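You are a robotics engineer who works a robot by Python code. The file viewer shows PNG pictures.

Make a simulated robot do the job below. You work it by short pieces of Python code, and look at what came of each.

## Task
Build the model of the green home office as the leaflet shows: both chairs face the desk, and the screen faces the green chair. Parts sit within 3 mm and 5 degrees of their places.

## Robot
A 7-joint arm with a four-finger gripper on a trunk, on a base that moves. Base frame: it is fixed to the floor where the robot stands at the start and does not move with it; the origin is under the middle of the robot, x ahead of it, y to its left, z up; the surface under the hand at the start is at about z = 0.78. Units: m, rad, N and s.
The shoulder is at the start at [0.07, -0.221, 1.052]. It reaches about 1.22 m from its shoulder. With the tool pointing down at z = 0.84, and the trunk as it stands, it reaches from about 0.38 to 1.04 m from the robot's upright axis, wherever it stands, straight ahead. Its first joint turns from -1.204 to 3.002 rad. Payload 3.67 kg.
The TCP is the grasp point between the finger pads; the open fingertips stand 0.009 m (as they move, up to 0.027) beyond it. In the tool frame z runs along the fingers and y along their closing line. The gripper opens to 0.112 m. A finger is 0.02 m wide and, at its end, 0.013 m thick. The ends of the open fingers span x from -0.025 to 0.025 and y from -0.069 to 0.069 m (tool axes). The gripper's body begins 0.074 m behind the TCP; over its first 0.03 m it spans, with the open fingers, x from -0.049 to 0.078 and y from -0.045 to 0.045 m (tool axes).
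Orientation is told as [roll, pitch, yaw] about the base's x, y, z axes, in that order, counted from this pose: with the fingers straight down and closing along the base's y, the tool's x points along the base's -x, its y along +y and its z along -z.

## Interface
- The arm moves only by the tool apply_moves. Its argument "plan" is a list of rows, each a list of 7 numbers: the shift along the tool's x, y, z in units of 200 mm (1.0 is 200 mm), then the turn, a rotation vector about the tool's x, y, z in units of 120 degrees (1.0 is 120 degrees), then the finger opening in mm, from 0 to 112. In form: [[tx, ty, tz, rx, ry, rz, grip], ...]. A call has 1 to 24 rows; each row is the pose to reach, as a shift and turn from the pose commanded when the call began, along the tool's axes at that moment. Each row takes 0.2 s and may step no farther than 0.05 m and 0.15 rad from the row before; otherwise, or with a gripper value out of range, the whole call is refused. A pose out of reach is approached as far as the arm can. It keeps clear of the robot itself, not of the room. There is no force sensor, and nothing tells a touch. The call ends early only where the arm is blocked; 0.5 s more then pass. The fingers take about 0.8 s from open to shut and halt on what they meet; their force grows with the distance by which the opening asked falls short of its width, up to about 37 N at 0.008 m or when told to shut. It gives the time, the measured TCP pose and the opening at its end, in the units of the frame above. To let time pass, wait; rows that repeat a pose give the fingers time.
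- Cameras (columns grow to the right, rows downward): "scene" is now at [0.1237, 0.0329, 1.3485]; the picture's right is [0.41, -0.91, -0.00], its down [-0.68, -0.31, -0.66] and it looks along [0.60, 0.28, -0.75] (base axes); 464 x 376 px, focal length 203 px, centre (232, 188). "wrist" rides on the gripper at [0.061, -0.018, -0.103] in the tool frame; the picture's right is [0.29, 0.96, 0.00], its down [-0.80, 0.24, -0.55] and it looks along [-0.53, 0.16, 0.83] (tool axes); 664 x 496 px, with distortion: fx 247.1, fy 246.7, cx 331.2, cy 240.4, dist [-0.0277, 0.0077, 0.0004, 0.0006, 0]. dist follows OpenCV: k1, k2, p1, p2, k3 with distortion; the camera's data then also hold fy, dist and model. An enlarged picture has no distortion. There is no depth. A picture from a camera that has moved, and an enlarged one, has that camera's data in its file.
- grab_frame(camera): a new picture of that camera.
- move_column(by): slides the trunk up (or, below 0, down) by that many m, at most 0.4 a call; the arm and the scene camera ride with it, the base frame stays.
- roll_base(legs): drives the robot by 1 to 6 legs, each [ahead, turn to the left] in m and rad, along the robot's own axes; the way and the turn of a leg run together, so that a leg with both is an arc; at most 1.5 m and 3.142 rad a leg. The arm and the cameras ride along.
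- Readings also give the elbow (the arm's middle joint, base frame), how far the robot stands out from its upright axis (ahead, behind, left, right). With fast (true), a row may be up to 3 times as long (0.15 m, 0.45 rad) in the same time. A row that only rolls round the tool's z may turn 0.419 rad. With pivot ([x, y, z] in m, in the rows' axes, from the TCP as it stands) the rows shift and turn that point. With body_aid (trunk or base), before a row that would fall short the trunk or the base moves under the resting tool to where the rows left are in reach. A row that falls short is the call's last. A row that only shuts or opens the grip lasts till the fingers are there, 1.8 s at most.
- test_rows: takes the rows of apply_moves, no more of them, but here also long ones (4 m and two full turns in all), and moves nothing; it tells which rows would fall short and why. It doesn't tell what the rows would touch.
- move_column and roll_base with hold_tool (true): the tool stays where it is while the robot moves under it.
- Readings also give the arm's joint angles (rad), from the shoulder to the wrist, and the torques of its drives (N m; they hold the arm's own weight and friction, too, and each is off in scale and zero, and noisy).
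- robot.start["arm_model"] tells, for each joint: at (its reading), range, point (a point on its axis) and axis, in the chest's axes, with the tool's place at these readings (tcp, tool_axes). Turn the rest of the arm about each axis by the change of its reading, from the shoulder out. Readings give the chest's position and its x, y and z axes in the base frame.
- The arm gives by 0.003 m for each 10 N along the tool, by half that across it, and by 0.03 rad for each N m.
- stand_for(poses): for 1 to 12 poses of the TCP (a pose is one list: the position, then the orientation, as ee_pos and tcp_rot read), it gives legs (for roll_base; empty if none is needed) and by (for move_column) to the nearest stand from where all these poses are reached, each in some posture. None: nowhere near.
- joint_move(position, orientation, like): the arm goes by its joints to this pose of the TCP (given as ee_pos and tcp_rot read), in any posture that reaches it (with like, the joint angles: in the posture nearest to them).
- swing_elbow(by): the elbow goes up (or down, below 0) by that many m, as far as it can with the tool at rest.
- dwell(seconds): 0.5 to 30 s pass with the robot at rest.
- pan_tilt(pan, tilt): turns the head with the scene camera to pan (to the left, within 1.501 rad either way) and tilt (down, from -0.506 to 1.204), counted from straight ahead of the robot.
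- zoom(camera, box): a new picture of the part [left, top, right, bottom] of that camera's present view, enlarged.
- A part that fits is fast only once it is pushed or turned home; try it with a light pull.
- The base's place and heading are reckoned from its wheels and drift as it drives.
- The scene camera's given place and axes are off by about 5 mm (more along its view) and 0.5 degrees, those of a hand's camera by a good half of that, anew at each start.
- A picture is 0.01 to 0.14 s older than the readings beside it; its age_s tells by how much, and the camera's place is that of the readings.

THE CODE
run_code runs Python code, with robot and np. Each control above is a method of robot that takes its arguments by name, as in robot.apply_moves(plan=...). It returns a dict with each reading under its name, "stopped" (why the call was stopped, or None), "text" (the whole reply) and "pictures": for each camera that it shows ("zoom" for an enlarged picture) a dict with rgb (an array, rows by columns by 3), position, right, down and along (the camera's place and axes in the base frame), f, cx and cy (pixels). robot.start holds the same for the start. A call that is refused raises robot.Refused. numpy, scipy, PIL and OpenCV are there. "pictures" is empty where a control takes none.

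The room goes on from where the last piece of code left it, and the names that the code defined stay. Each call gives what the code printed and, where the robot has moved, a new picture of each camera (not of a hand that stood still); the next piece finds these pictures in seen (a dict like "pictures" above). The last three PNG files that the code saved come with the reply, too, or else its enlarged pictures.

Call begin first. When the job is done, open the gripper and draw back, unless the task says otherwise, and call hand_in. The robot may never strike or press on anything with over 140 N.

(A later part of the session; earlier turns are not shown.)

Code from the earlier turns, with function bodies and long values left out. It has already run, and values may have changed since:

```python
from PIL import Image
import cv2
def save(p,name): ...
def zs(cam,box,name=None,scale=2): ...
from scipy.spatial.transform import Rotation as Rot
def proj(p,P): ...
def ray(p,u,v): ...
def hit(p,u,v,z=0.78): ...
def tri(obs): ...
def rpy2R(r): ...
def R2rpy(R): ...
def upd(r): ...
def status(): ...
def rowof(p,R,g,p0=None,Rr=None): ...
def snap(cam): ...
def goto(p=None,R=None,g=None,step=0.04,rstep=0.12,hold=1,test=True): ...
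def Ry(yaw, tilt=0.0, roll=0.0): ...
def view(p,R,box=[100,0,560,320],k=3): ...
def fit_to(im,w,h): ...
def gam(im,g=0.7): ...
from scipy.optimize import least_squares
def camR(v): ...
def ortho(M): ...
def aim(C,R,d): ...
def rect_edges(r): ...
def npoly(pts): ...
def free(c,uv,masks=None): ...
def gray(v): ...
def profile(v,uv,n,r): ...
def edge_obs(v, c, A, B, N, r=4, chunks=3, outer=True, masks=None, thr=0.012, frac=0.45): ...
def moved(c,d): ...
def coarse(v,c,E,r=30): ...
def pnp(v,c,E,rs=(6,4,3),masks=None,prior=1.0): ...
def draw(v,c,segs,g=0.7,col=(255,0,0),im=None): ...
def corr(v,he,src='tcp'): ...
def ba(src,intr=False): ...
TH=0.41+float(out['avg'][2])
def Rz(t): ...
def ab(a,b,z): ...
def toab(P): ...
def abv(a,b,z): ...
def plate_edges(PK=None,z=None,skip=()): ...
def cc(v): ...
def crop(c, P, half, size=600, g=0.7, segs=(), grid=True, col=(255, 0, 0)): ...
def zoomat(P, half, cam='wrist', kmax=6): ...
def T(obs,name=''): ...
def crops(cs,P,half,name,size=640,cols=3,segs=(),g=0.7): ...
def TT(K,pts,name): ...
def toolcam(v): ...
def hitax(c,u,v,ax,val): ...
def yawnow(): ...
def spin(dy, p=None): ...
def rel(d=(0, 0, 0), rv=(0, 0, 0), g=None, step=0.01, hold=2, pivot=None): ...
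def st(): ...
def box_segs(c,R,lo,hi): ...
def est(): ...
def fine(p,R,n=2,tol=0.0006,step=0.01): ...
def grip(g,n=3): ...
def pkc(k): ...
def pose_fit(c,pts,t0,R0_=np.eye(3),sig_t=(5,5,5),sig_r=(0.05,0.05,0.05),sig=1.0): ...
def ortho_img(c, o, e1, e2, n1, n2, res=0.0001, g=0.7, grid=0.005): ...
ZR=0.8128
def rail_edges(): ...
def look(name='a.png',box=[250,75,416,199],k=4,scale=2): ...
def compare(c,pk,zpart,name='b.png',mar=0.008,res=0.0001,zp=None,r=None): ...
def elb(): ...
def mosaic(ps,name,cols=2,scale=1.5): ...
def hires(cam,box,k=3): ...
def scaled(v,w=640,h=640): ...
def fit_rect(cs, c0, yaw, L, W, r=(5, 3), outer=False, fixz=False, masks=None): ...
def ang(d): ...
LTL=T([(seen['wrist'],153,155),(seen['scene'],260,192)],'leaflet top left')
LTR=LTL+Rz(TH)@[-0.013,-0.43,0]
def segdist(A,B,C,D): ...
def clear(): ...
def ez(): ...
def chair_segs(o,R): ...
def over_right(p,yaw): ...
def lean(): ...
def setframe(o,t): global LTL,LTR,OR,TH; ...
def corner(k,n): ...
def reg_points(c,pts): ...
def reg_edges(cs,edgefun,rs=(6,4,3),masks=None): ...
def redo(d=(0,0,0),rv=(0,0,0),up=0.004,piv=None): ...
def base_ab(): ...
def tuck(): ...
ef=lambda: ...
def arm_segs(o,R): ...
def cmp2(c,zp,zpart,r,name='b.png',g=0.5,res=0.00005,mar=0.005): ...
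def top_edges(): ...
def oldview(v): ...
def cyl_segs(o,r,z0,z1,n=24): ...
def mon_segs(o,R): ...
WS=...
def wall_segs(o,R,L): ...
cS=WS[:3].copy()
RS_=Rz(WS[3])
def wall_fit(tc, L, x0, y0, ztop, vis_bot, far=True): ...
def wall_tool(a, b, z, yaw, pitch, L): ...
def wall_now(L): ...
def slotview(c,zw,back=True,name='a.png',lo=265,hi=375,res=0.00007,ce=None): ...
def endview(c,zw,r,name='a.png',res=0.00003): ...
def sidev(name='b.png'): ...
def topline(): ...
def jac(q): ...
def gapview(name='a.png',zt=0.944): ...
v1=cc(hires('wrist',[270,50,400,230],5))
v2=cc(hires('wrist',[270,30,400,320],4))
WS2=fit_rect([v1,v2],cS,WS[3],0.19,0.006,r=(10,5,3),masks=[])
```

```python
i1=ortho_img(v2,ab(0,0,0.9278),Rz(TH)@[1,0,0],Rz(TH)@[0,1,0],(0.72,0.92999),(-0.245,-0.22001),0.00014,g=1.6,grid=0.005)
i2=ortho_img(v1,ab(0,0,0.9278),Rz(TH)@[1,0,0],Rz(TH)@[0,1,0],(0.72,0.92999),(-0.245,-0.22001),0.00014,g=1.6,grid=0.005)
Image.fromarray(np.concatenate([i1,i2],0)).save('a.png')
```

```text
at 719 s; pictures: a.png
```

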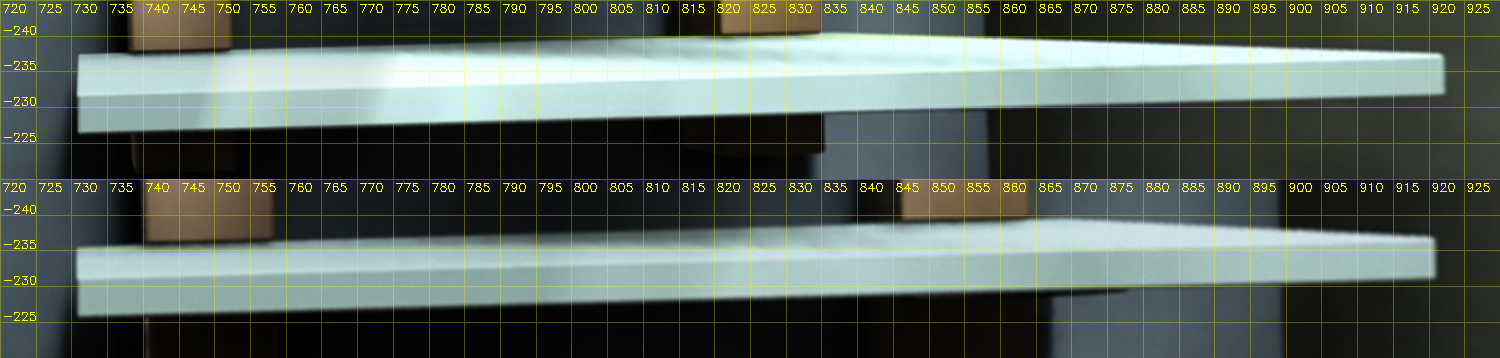

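```python
Rg=Ry(np.radians(-1.59))
goto(ab(0.792,-0.231,0.965),Rg,g=30,step=0.015); fine(ab(0.792,-0.231,0.965),Rg); st()
r=rel((0,0,-0.034),step=0.008); fine(ab(0.792,-0.231,0.931),Rg); st(); print(clear())
v3=cc(hires('wrist',[270,0,436,330],4))
Image.fromarray(v3['rgb']).save('a.png')
zs('scene',[150,160,240,240],'b.png')
```

```text
fine err mm [-0.1 -0.6  0.2] rot [-0.0018 -0.0055  0.0012]
t 721.2 ab [ 792.8 -231.4  965.8] yaw -1.5 tilt [-0.    -0.005] w 0.0294 q [ 2.15  0.39  0.28  1.82 -0.95 -0.56  0.74] tq [ 48.2 -11.5  13.5  -6.2   0.1  -0.2   0.1]
fine err mm [-1.8 -0.7 -0.4] rot [0.0025 0.0017 0.001 ]
t 724.2 ab [ 790.6 -233.2  930.5] yaw -1.56 tilt [-0.004  0.001] w 0.0294 q [ 2.09  0.37  0.27  1.79 -0.95 -0.52  0.73] tq [ 48.8 -11.2  12.3  -5.5   0.   -0.1   0.1]
('elbow', array([ 0.579, -0.376,  1.558]), 'forearm-leaflet', np.float64(0.213), 'hand-leaflet', np.float64(0.19))
at 724 s; pictures: scene, wrist, a.png, b.png
```

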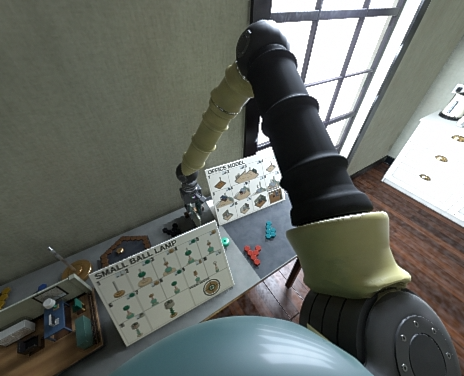

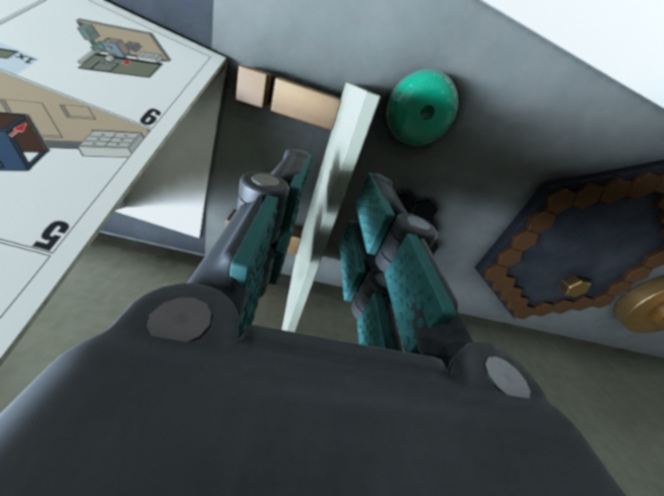

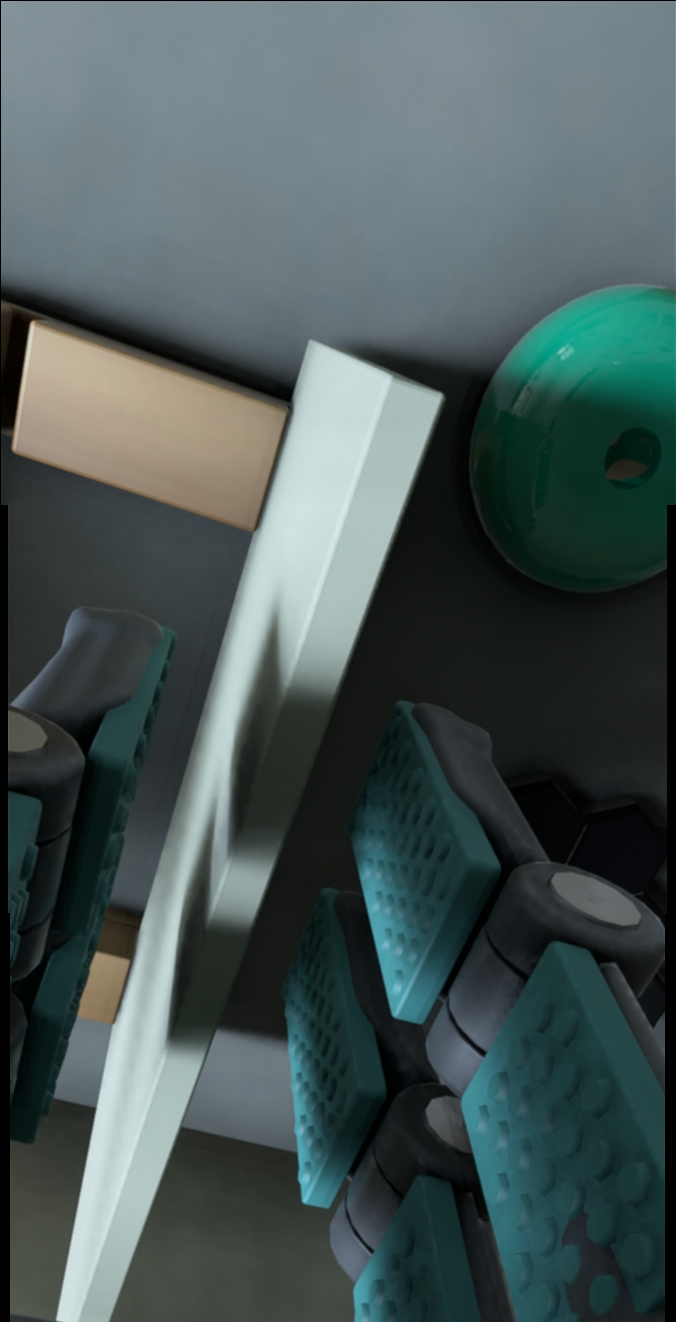

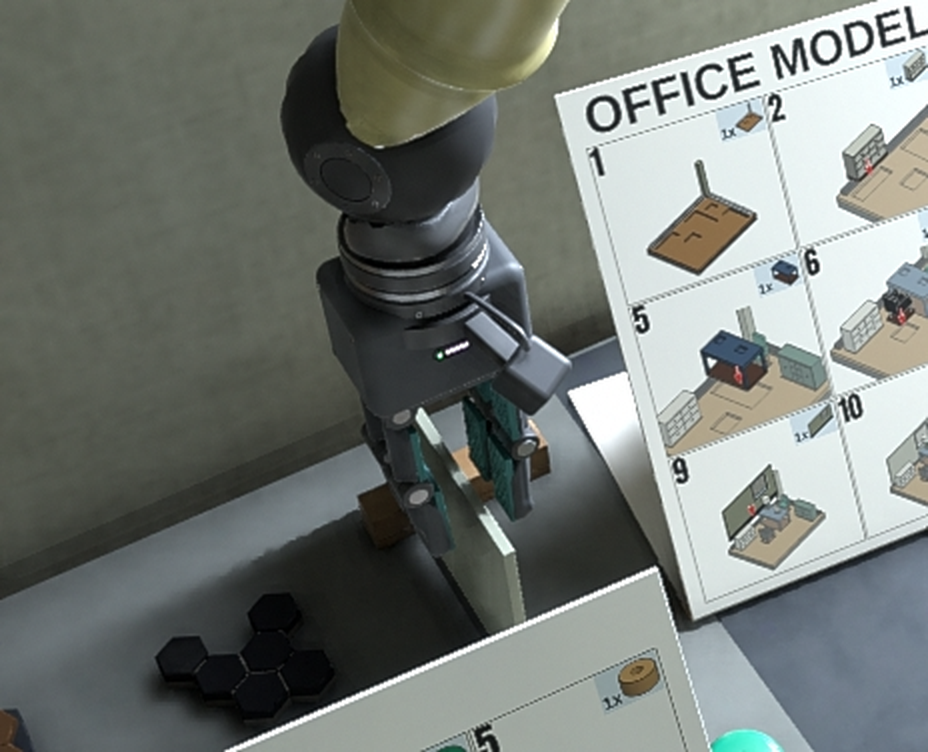

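```python
def topfit(tc,L=0.19,x0=-0.034,y0=0.,zt=0.0025,vis=0.012,bot=True):
    # wall in the tool frame from its top edges, end edge and (if seen) bottom edge; pitch is not observable here
    def geo(x):
        R=Rot.from_rotvec([x[2],0,x[3]]).as_matrix(); o=np.array([x0+x[0],y0+x[1],zt]); h=L/2; G=[]
        def E(A,B,N): G.append((o+R@A,o+R@B,R@np.array(N,float)))
        E([h,.003,0],[h-0.03,.003,0],[0,1,0]); E([h,-.003,0],[h-0.03,-.003,0],[0,-1,0])
        E([h,-.0025,0],[h,.0025,0],[1,0,0])
        E([-0.04-x0,.003,0],[-0.06,.003,0],[0,1,0])
        if bot: E([h-0.001,-.003,.14],[h-0.001-vis,-.003,.14],[0,-1,0])
        return G
    x=np.zeros(4)
    for r in (18,6,4):
        O=[(j,t,u,n) for j,(A,B,N) in enumerate(geo(x)) for t,u,n in edge_obs(tc,tc,A,B,N,r,outer=False,masks=[],thr=0.005)]
        def f(x):
            G=geo(x); return np.r_[[(proj(tc,G[j][0]+t*(G[j][1]-G[j][0]))[0]-u)@n for j,t,u,n in O],x/np.array([.005,.005,.02,.02])]
        s=least_squares(f,x,loss='soft_l1',x_scale=0.001); x=s.x
    print('dx,dy',(x[:2]*1e3).round(2),'roll,yaw',x[2:].round(4),'res',[(o[0],round(float(e),1)) for o,e in zip(O,s.fun)])
    return np.array([x0+x[0],y0+x[1],zt]),Rot.from_rotvec([x[2],0,x[3]]).as_matrix()
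tc=toolcam(v3); wt,wR=topfit(tc,zt=0.002)
Image.fromarray(draw(tc,tc,box_segs(wt,wR,(-.095,-.003,0),(.095,.003,.14)))).save('a.png')
```

```text
dx,dy [-0.93  0.18] roll,yaw [0.0048 0.0066] res [(0, 3.3), (0, 3.1), (0, 3.0), (1, 2.3), (1, 2.5), (1, 2.7), (2, -0.8), (2, 0.0), (2, 0.8), (3, 0.1), (3, -0.2), (4, 0.3), (4, 0.1), (4, -0.4)]
at 724 s; pictures: a.png
```

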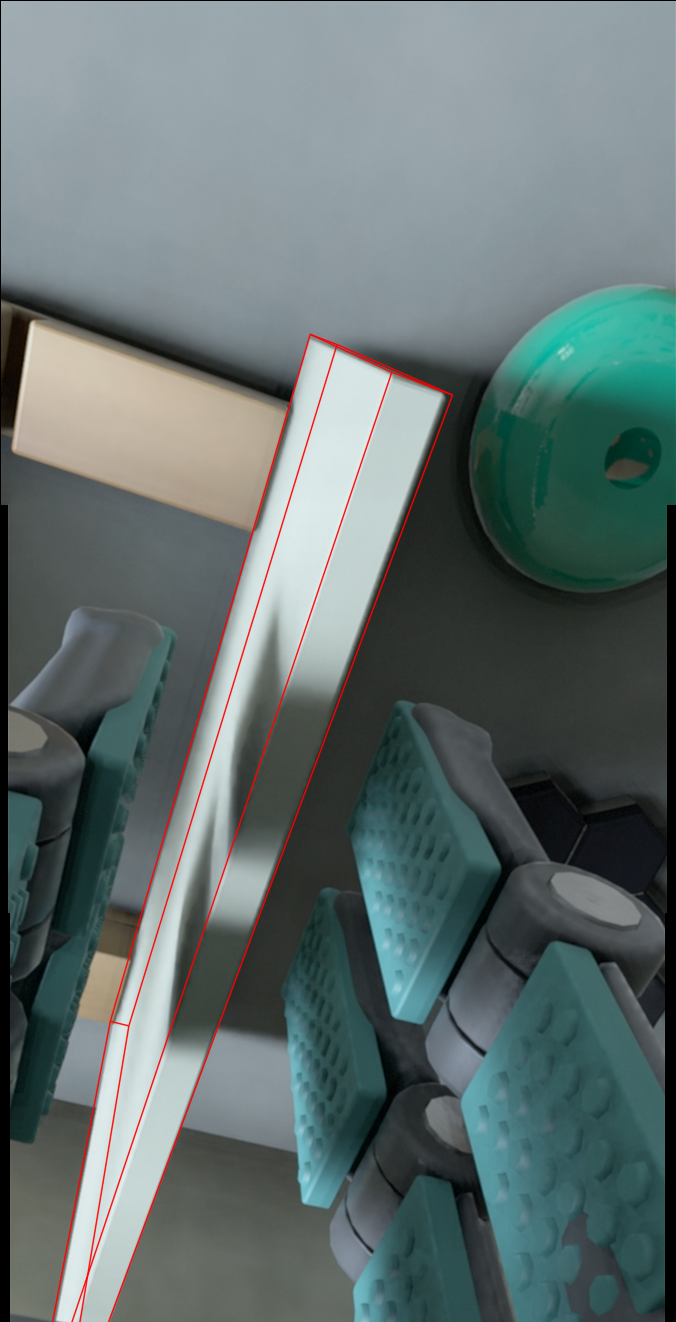

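```python
for g in (20,14,10,6,0): grip(g,2); 
grip(0,3); st()
r=rel((0,0,0.006),step=0.002); st()
r=rel((0,0,0.034),step=0.004); st()
v3=cc(hires('wrist',[270,0,436,330],4)); tc=toolcam(v3); wt,wR=topfit(tc,zt=0.002,vis=0.03)
Image.fromarray(draw(tc,tc,box_segs(wt,wR,(-.095,-.003,0),(.095,.003,.14)))).save('a.png')
zs('scene',[150,160,240,240],'b.png')
```

```text
t 728.9 ab [ 791.  -230.2  929.7] yaw -1.62 tilt [ 0.001 -0.003] w 0.0058 q [ 2.1   0.36  0.26  1.79 -0.95 -0.51  0.74] tq [ 49.  -10.2  12.7  -5.9   0.1  -0.    0.1]
t 730.2 ab [ 791.1 -231.2  936.6] yaw -1.62 tilt [-0.001 -0.003] w 0.0058 q [ 2.1   0.38  0.27  1.8  -0.96 -0.52  0.75] tq [ 49.3 -11.2  12.9  -5.9   0.2  -0.2   0.1]
t 732.5 ab [ 791.4 -230.8  969.8] yaw -1.5 tilt [ 0.002 -0.003] w 0.0058 q [ 2.16  0.39  0.27  1.82 -0.94 -0.56  0.72] tq [ 48.  -11.4  13.4  -6.5   0.   -0.1   0.1]
dx,dy [-1.15  0.01] roll,yaw [0.0023 0.0051] res [(0, 3.1), (0, 2.4), (0, 3.7), (1, 2.6), (1, 2.7), (1, 2.8), (2, 0.6), (2, 0.0), (2, -0.7), (3, 0.2), (3, -0.2), (4, 0.1), (4, -0.1), (4, 0.0)]
at 733 s; pictures: scene, wrist, a.png, b.png
```

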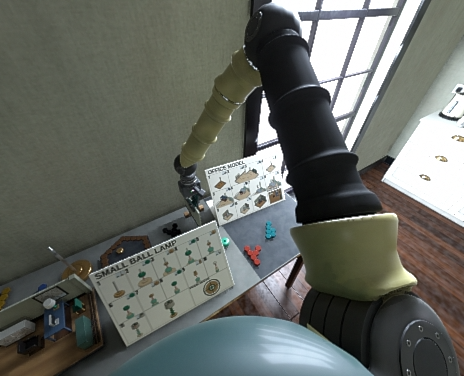

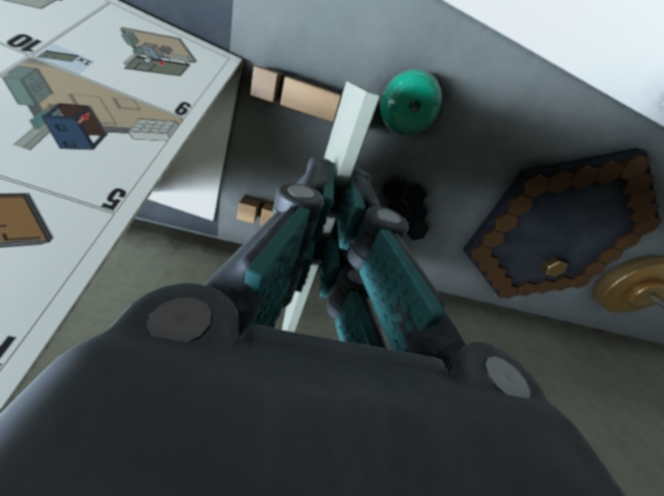

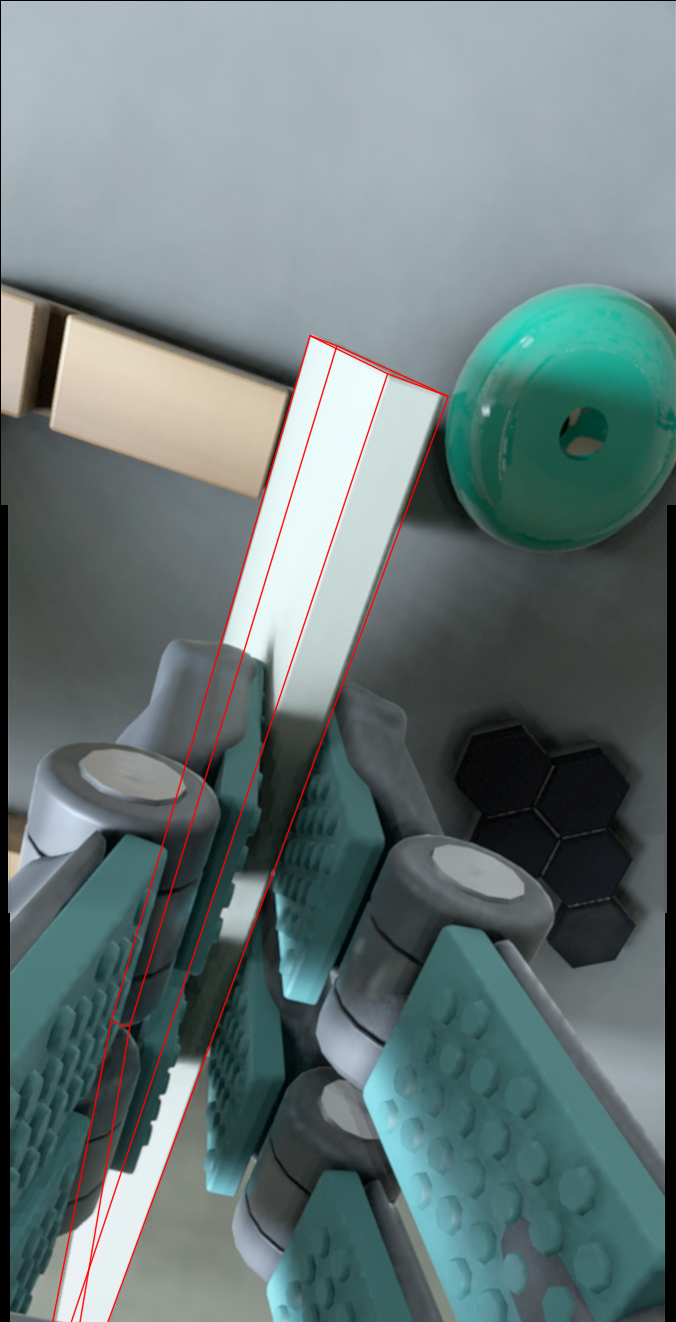

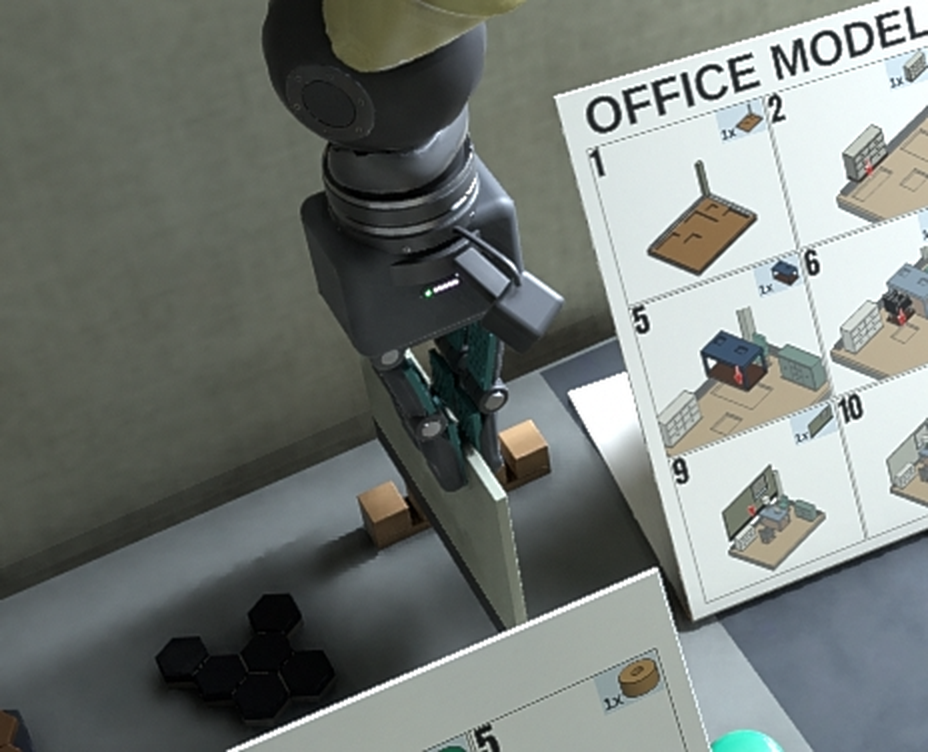

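```python
goto(ab(0.791,-0.231,1.27),Rg,step=0.025); st(); print(clear())
robot.pan_tilt(pan=0.2,tilt=0.8)
goto(ab(0.72,0.10,1.27),Ry(0),step=0.03); st(); print(clear(),lean())
goto(ab(0.60,0.2603,1.27),Ry(0),step=0.025); st(); print(clear(),lean())
t=robot.test_rows(plan=[rowof(ab(0.605,0.2603,0.94),Ry(0),0)]); print(t['text'])
```

```text
t 735.7 ab [ 792.4 -231.9 1270.2] yaw -1.5 tilt [ 0.002 -0.001] w 0.0058 q [ 2.57  0.5   0.39  1.82 -0.74 -1.03  0.58] tq [ 41.2 -20.3  17.6 -10.   -0.1  -0.2   0.2]
('elbow', array([ 0.416, -0.438,  1.717]), 'forearm-leaflet', np.float64(0.477), 'hand-leaflet', np.float64(0.288))
t 740.3 ab [ 721.1  102.6 1271.4] yaw -0.19 tilt [-0.004  0.004] w 0.0058 q [ 2.52  0.07  0.7   1.81 -0.54 -0.94  0.92] tq [ 40.5   9.5  13.3 -10.9   0.2  -0.    0. ]
('elbow', array([ 0.463, -0.21 ,  1.754]), 'forearm-leaflet', np.float64(0.446), 'hand-leaflet', np.float64(0.234)) ('lean(a,b)', array([ 0.0002, -0.0005]), 'chest', array([0.0639, 0.0208, 1.3461]))
t 742.5 ab [ 599.1  258.1 1270.5] yaw -0.19 tilt [-0.004  0.005] w 0.0058 q [ 2.59 -0.15  0.88  1.83 -0.42 -0.89  1.14] tq [ 34.6  25.4  10.4 -10.8   0.1  -0.    0.1]
('elbow', array([ 0.42 , -0.096,  1.77 ]), 'forearm-leaflet', np.float64(0.44), 'hand-leaflet', np.float64(0.226)) ('lean(a,b)', array([ 0.0005, -0.0004]), 'chest', array([0.0647, 0.0203, 1.3456]))
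every row is in reach
at 742 s; pictures: scene, wrist
```

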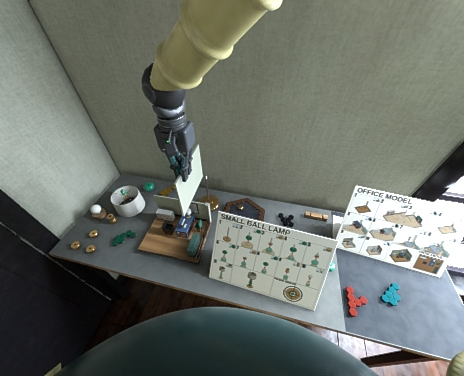

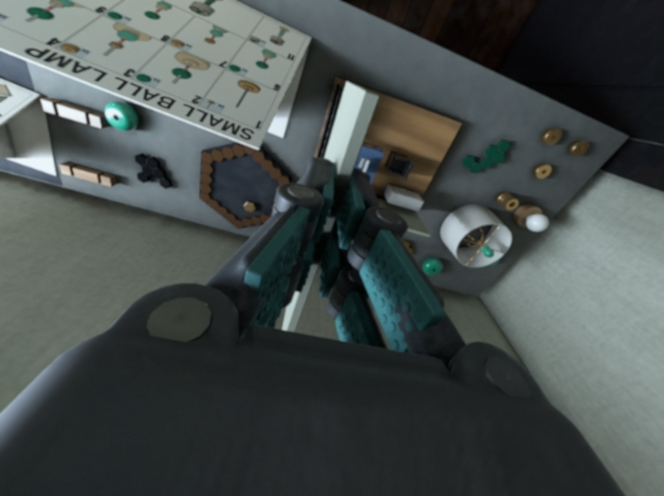

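```python
robot.pan_tilt(pan=0.45,tilt=0.8)
goto(ab(0.60,0.2603,1.16),Ry(0),step=0.02); st(); print(clear(),lean())
goto(ab(0.60,0.2603,1.10),Ry(0),step=0.015); fine(ab(0.60,0.2603,1.10),Ry(0)); st(); print(clear(),lean())
v3=cc(hires('wrist',[270,0,436,330],4)); tc=toolcam(v3); wt,wR=topfit(tc,zt=0.002,vis=0.03); print(wall_now(0.19))
zs('scene',[170,110,320,270],'b.png')
zs('wrist',[150,0,480,250],'a.png')
```

```text
t 745.5 ab [ 598.5  260.3 1161.9] yaw 0.44 tilt [ 0.003 -0.005] w 0.0058 q [ 2.48 -0.24  0.82  1.87 -0.51 -0.71  1.2 ] tq [36.9 26.1  9.9 -9.6  0.1 -0.1  0.1]
('elbow', array([ 0.459, -0.047,  1.724]), 'forearm-leaflet', np.float64(0.335), 'hand-leaflet', np.float64(0.131)) ('lean(a,b)', array([-0.0003,  0.    ]), 'chest', array([0.064 , 0.0199, 1.3474]))
fine err mm [ 0.1 -0.1 -0.5] rot [ 0.001   0.0021 -0.0007]
t 748.2 ab [ 600.2  260.2 1099.5] yaw -0.13 tilt [-0.001  0.001] w 0.0058 q [ 2.39 -0.27  0.78  1.87 -0.61 -0.64  1.28] tq [38.5 24.4 11.  -8.4  0.2 -0.2  0.2]
('elbow', array([ 0.493, -0.029,  1.691]), 'forearm-leaflet', np.float64(0.274), 'hand-leaflet', np.float64(0.091)) ('lean(a,b)', array([0.0002, 0.0001]), 'chest', array([0.065 , 0.0204, 1.3457]))
dx,dy [ 0.43 -0.06] roll,yaw [0.0023 0.0056] res [(0, 2.6), (0, 2.2), (0, 4.0), (1, 2.4), (1, 2.5), (1, 2.6), (2, 0.1), (2, 0.0), (2, -0.1), (3, 0.3), (3, -0.2), (4, -0.1), (4, 0.1), (4, 0.1)]
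[array([538.4, 260.5, 957.6]), array([728.4, 259.3, 957.2]), array([ 538.7,  260.7, 1097.6])]
at 748 s; pictures: scene, wrist, b.png, a.png
```

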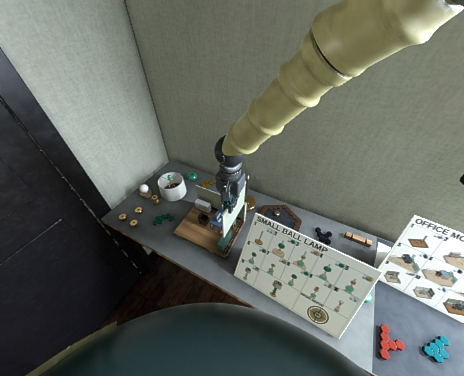

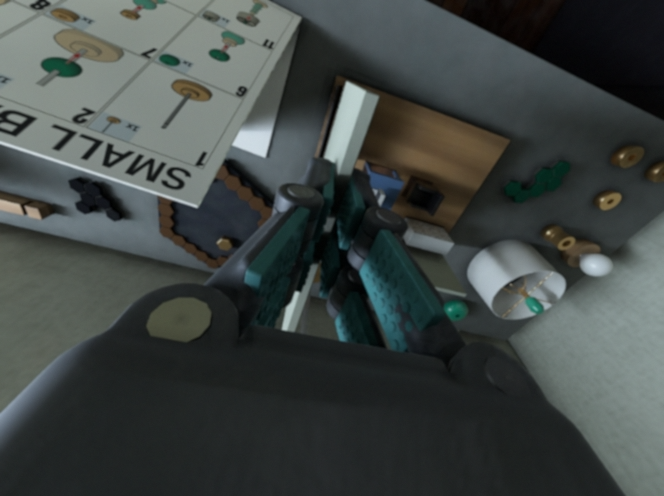

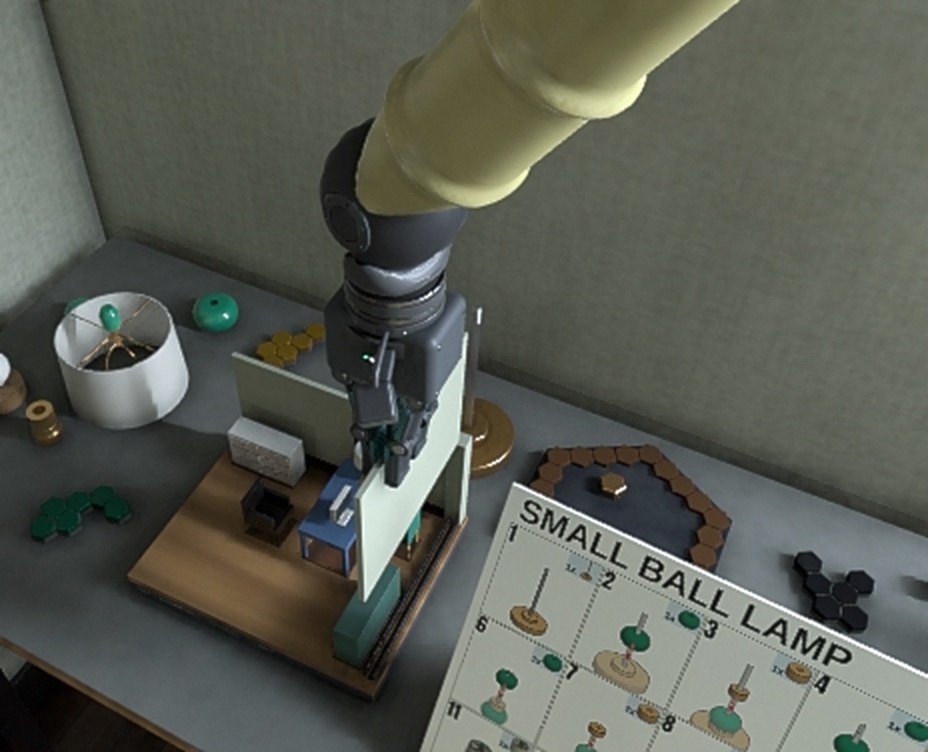

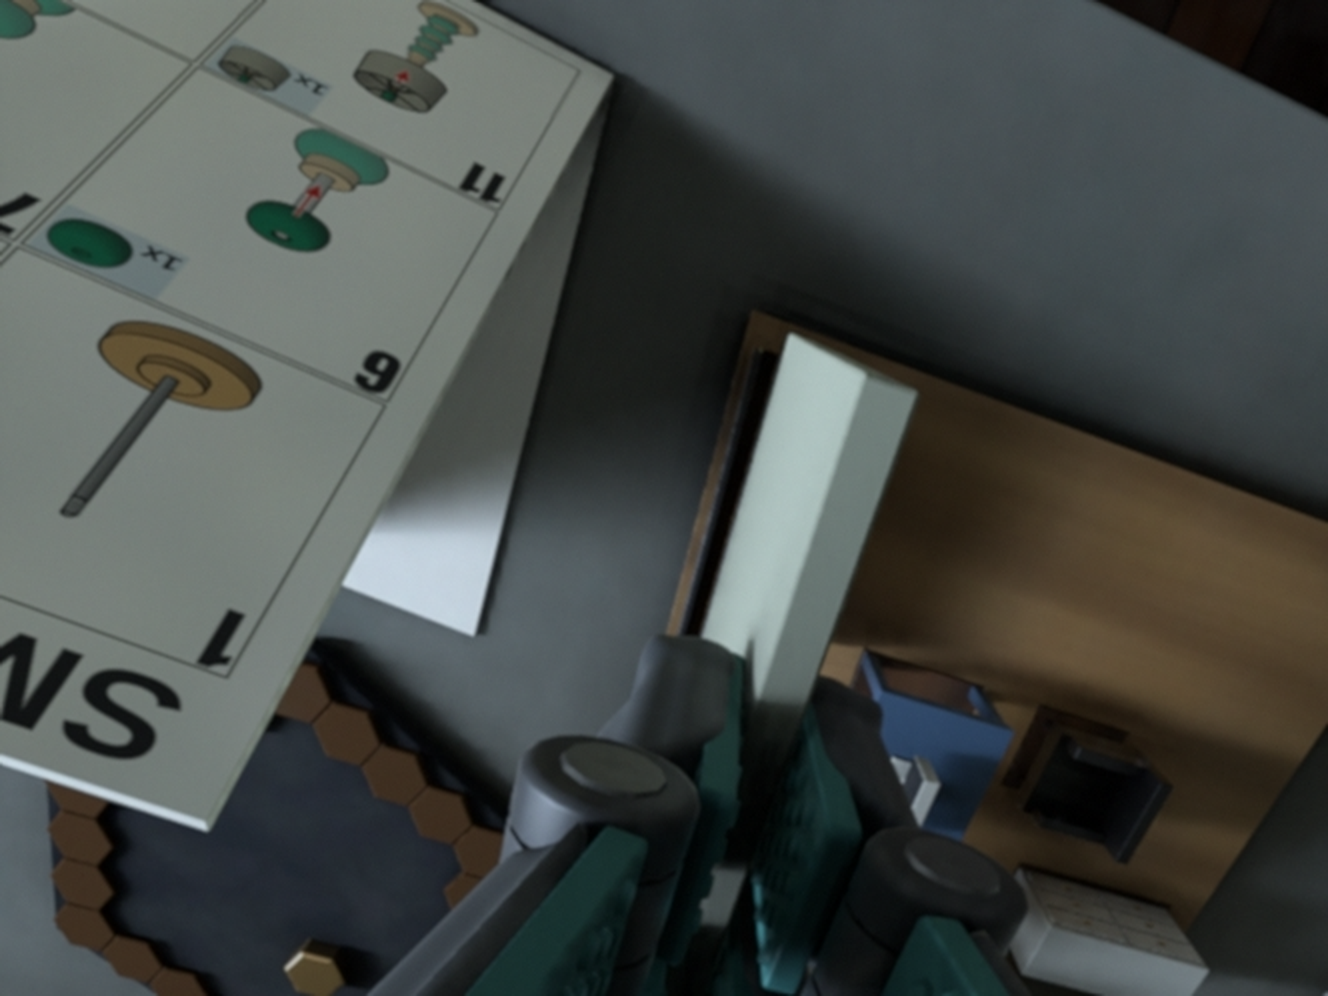

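```python
w=cc(hires('wrist',[150,0,480,250],2)); print(toab(LTL), proj(w,LTL)[0], w['rgb'].shape)
def wall_tool2(a,b,z,pitch=0.): return wall_tool(a,b,z,0.,pitch,0.19)
p,R=wall_tool2(0.540,0.2603,0.90); goto(p,R,step=0.012); st(); print(clear(),wall_now(0.19))
p,R=wall_tool2(0.540,0.2603,0.865); goto(p,R,step=0.008); fine(p,R); st(); print(clear(),wall_now(0.19))
zs('scene',[180,150,290,270],'b.png')
c=cc(hires('wrist',[300,60,411,175],6)); slotview(c,wall_now(0.19)[0][2]/1e3,False,'a.png',lo=530,hi=630,ce=0.259)
```

```text
[0.62978438 0.18467883 1.05937518] [105.59187921 413.96753732] (498, 664, 3)
t 749.8 ab [ 602.9  258.5 1043.9] yaw 0.5 tilt [-0.005 -0.004] w 0.0058 q [ 2.28 -0.29  0.75  1.86 -0.75 -0.59  1.38] tq [40.2 22.3 11.9 -7.2  0.2 -0.1  0.2]
('elbow', array([ 0.525, -0.023,  1.644]), 'forearm-leaflet', np.float64(0.221), 'hand-leaflet', np.float64(0.079)) [array([542.6, 259.2, 901.6]), array([732.5, 259.8, 902.2]), array([ 542.1,  258.8, 1041.6])]
fine err mm [-1.2  1.3  0.2] rot [0.0014 0.0014 0.0031]
t 752.7 ab [ 600.2  261.3 1006.8] yaw 0.5 tilt [-0.003  0.001] w 0.0058 q [ 2.19 -0.28  0.76  1.84 -0.9  -0.6   1.49] tq [40.9 19.8 14.1 -7.1  0.2 -0.2  0.1]
('elbow', array([ 0.554, -0.027,  1.61 ]), 'forearm-leaflet', np.float64(0.188), 'hand-leaflet', np.float64(0.082)) [array([538.6, 261.6, 865.3]), array([728.6, 262.2, 865.1]), array([ 538.8,  261.4, 1005.3])]
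at 753 s; pictures: scene, wrist, b.png, a.png
```

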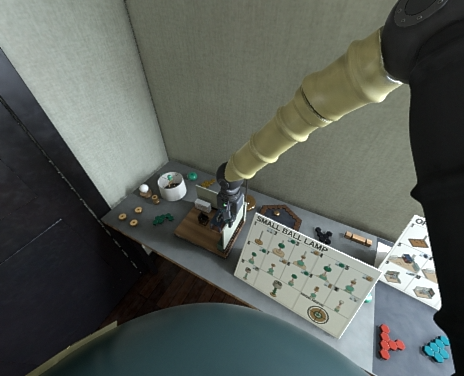

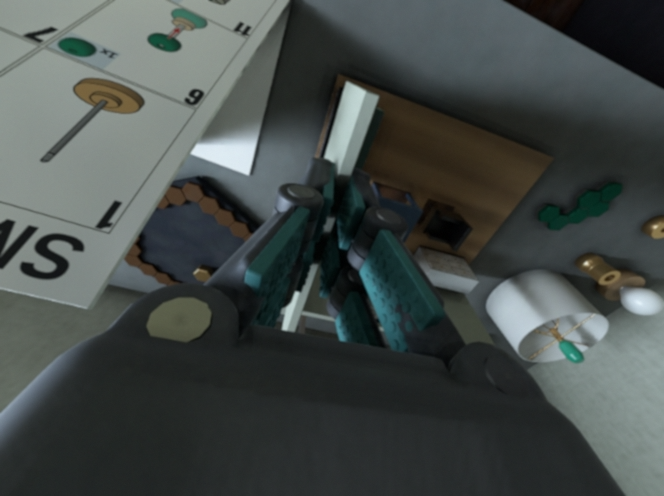

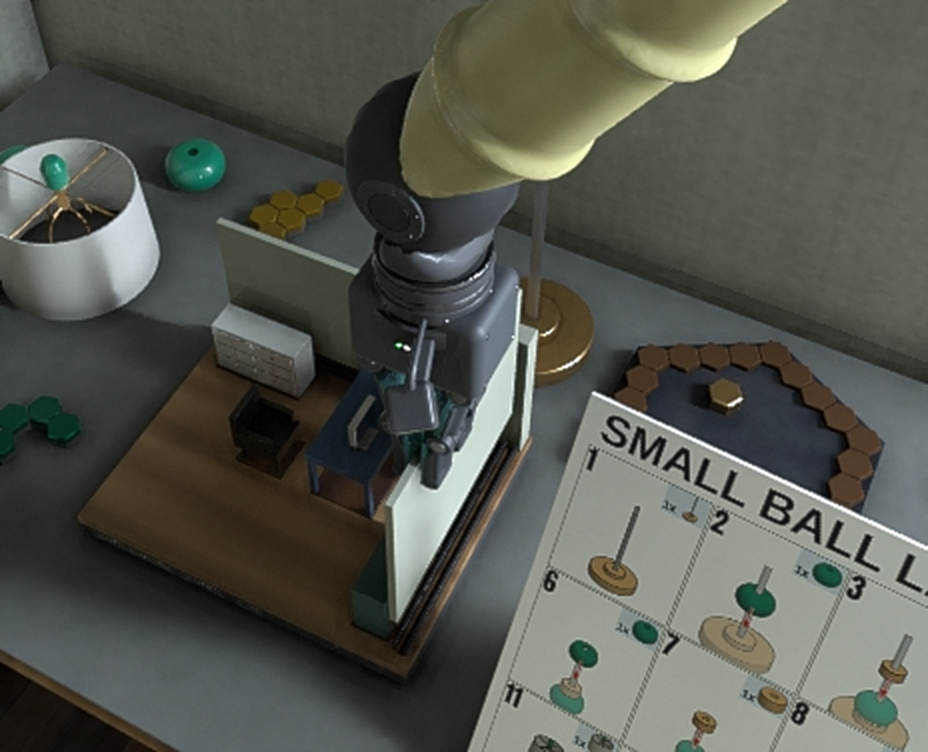

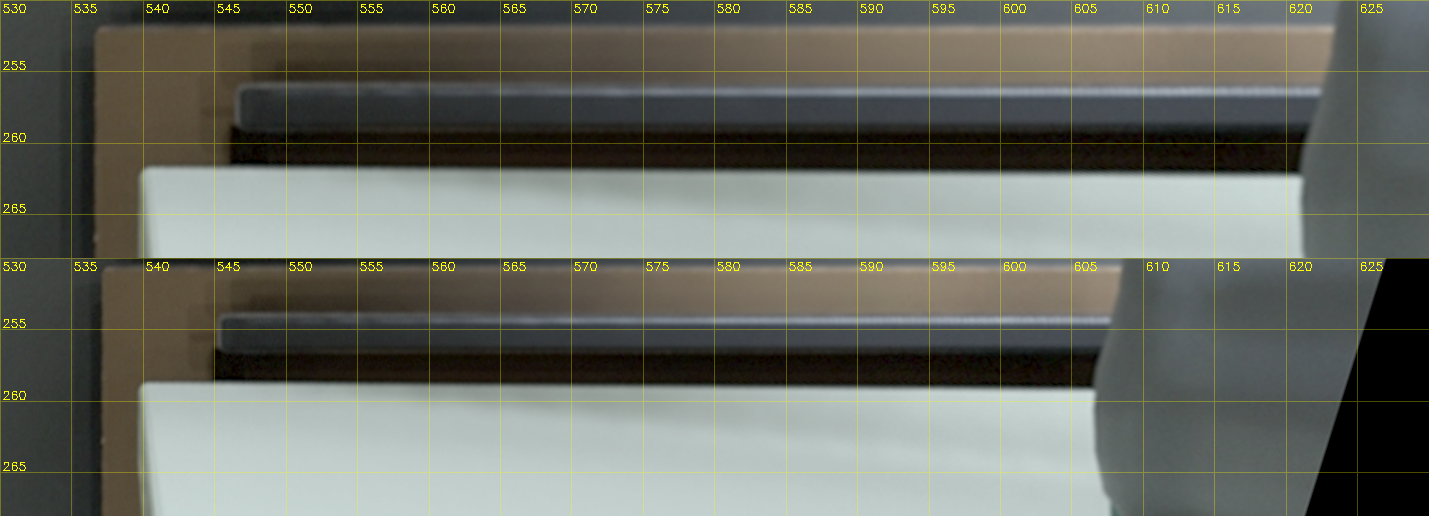

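```python
p,R=wall_tool2(0.542,0.2612,0.835,-0.015); goto(p,R,step=0.006); st(); print(clear(),wall_now(0.19))
p,R=wall_tool2(0.542,0.2612,0.818,-0.015); goto(p,R,step=0.004); st(); print(clear(),wall_now(0.19))
def look2(name='a.png'):
    c=cc(hires('wrist',[290,65,401,175],6)); zw=wall_now(0.19)[0][2]/1e3
    ims=[ortho_img(c,ab(0,0,z),Rz(TH)@[1,0,0],Rz(TH)@[0,1,0],(0.533,0.62299),(0.252,0.26499),0.00006,g=0.55,grid=0.002) for z in (ZR,zw)]
    Image.fromarray(np.concatenate(ims,0)).save(name); return c
c=look2()
zs('scene',[195,185,272,262],'b.png')
```

```text
t 754.1 ab [602.9 260.7 977.8] yaw 0.39 tilt [-0.002 -0.016] w 0.0058 q [ 2.1  -0.26  0.78  1.83 -1.08 -0.63  1.62] tq [42.3 16.5 16.3 -6.   0.  -0.   0.1]
('elbow', array([ 0.577, -0.038,  1.576]), 'forearm-leaflet', np.float64(0.162), 'hand-leaflet', np.float64(0.081)) [array([543.3, 260.9, 835.1]), array([733.2, 261.1, 838.2]), array([541. , 260.9, 975.1])]
t 755.4 ab [601.6 261.4 961. ] yaw 0.39 tilt [-0.002 -0.016] w 0.0058 q [ 2.05 -0.24  0.79  1.82 -1.15 -0.65  1.66] tq [43.8 13.7 17.3 -5.3  0.2 -0.   0.1]
('elbow', array([ 0.586, -0.045,  1.556]), 'forearm-leaflet', np.float64(0.149), 'hand-leaflet', np.float64(0.082)) [array([542.3, 261.3, 818.6]), array([732.3, 261.5, 821.7]), array([540. , 261.4, 958.6])]
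at 755 s; pictures: scene, wrist, a.png, b.png
```

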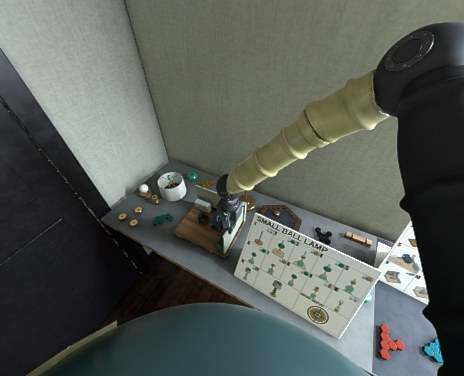

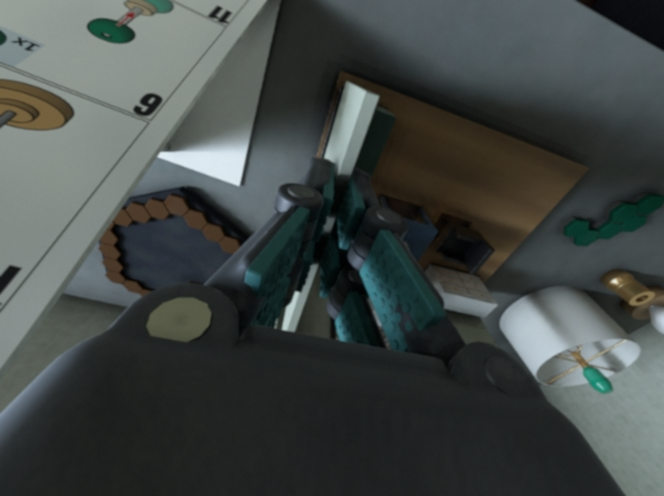

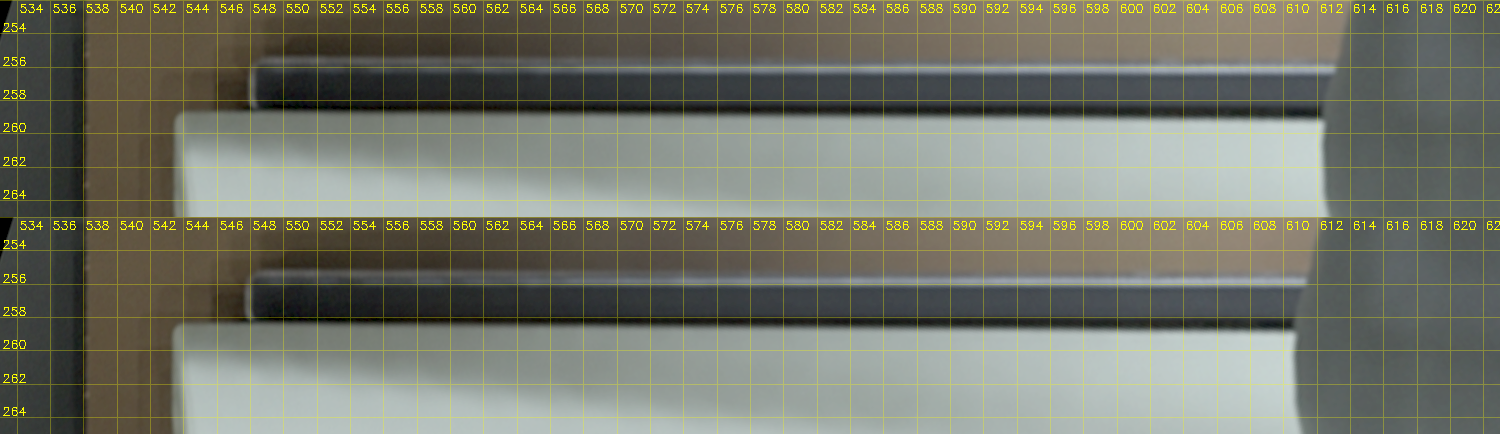

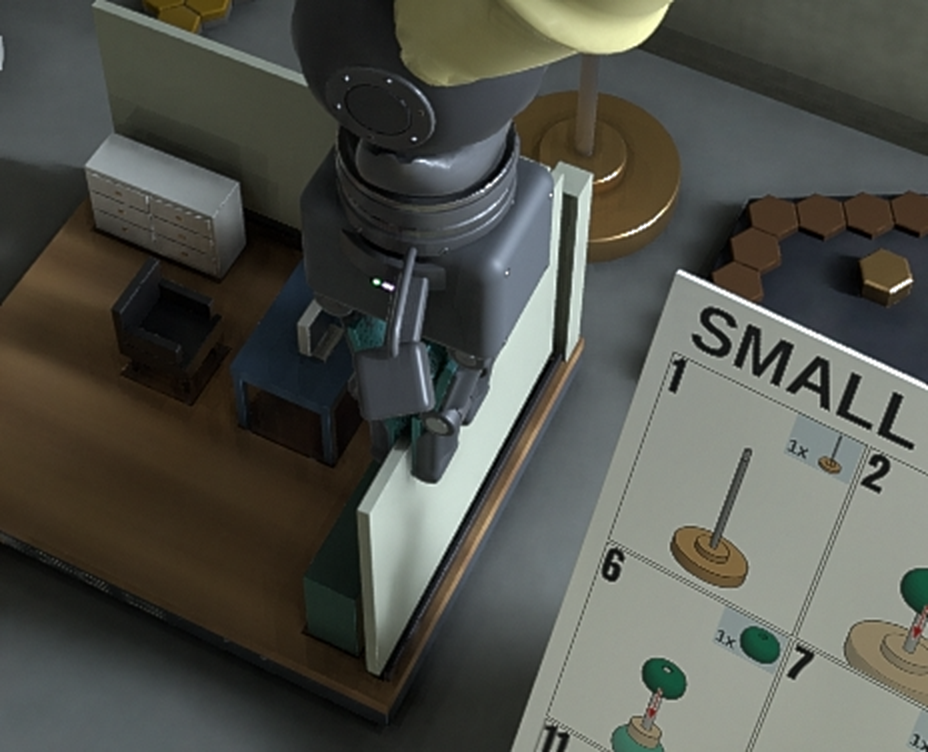

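```python
def offs(save=None):
    c=cc(hires('wrist',[290,65,401,175],6)); wn=wall_now(0.19); out=[]
    for a0,a1 in ((0.556,0.572),(0.590,0.606)):
        zw=np.interp((a0+a1)*500,[wn[0][0],wn[1][0]],[wn[0][2],wn[1][2]])/1e3
        def prof(z): 
            im=ortho_img(c,ab(0,0,z),Rz(TH)@[1,0,0],Rz(TH)@[0,1,0],(a0,a1),(0.25,0.266),0.00005,g=0.6,grid=0).astype(float)
            return cv2.GaussianBlur(im.mean(1)[:,None,:],(1,0),0,sigmaY=1.5)[:,0,:]
        pr=prof(ZR); rb=pr[:,0]-pr[:,2]; i=np.gradient(rb)[60:160].argmin()+60; rail=250+0.05*(i+0.5)
        pw=prof(max(zw,0.80)).mean(1); j=np.gradient(pw)[i+30:].argmax()+i+30; wall=250+0.05*(j+0.5)
        out.append((round(rail,2),round(wall,2),round(wall-rail-3.05,2)))
    if save:
        ims=[ortho_img(c,ab(0,0,z),Rz(TH)@[1,0,0],Rz(TH)@[0,1,0],(0.533,0.62299),(0.252,0.26499),0.00006,g=0.55,grid=0.002) for z in (ZR,wn[0][2]/1e3)]
        Image.fromarray(np.concatenate(ims,0)).save(save)
    print('rail,wall,gap',[tuple(map(float,o)) for o in out],wn[:2]); return out[0][2],out[1][2]
g=offs()
r=rel((0.001,0.0004,-0.0035),step=0.002); st(); g=offs('a.png')
```

```text
rail,wall,gap [(255.82, 258.42, -0.45), (255.72, 258.68, -0.1)] [array([542.3, 261.3, 818.6]), array([732.3, 261.5, 821.7])]
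t 756.2 ab [601.8 263.2 958.7] yaw 0.39 tilt [-0.002 -0.016] w 0.0058 q [ 2.05 -0.25  0.78  1.82 -1.15 -0.65  1.66] tq [43.9 14.8 16.9 -5.3  0.  -0.   0. ]
rail,wall,gap [(256.27, 260.48, 1.15), (256.23, 260.68, 1.4)] [array([541.5, 263.3, 815.8]), array([731.4, 263.7, 818.9])]
at 756 s; pictures: scene, wrist, a.png
```

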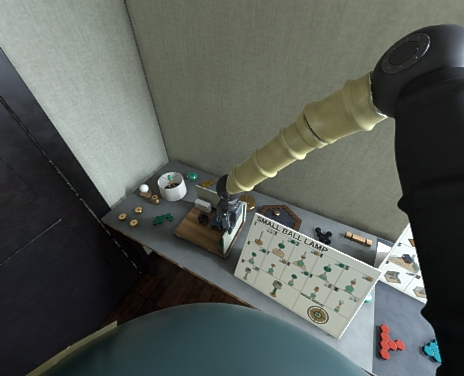

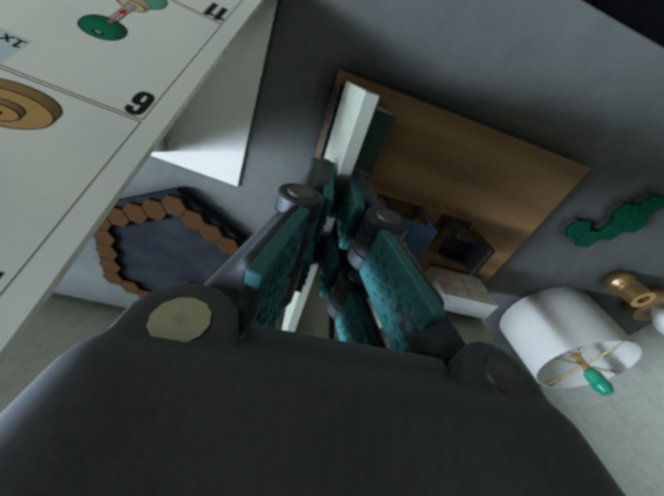

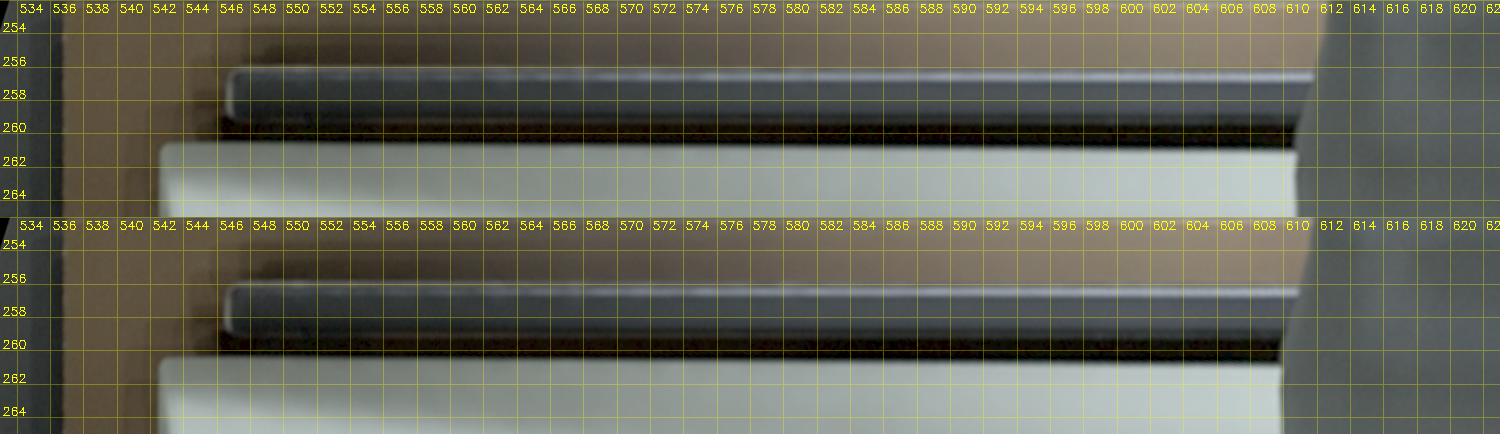

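```python
r=rel((0.001,-0.0007,-0.0015),step=0.002); st(); g=offs()
r=rel((0.0,float(np.clip((0.3-(g[0]+0.1))*0.0006,-0.0006,0.0006)),-0.0015),step=0.002); st(); g=offs('a.png')
```

```text
t 756.9 ab [602.4 262.  956.8] yaw 0.39 tilt [-0.002 -0.016] w 0.0058 q [ 2.05 -0.25  0.78  1.81 -1.15 -0.65  1.66] tq [44.2 13.6 16.5 -5.2 -0.  -0.   0.2]
rail,wall,gap [(256.08, 259.62, 0.5), (255.98, 259.88, 0.85)] [array([542.7, 262.5, 814.2]), array([732.6, 262.8, 817.1])]
t 757.6 ab [602.  260.8 955.2] yaw 0.39 tilt [-0.002 -0.016] w 0.0058 q [ 2.05 -0.25  0.78  1.82 -1.16 -0.65  1.66] tq [43.3 14.8 16.8 -5.2  0.1 -0.1  0. ]
rail,wall,gap [(254.92, 257.88, -0.1), (254.78, 258.18, 0.35)] [array([543. , 260.7, 812.9]), array([733. , 260.9, 815.9])]
at 758 s; pictures: scene, wrist, a.png
```

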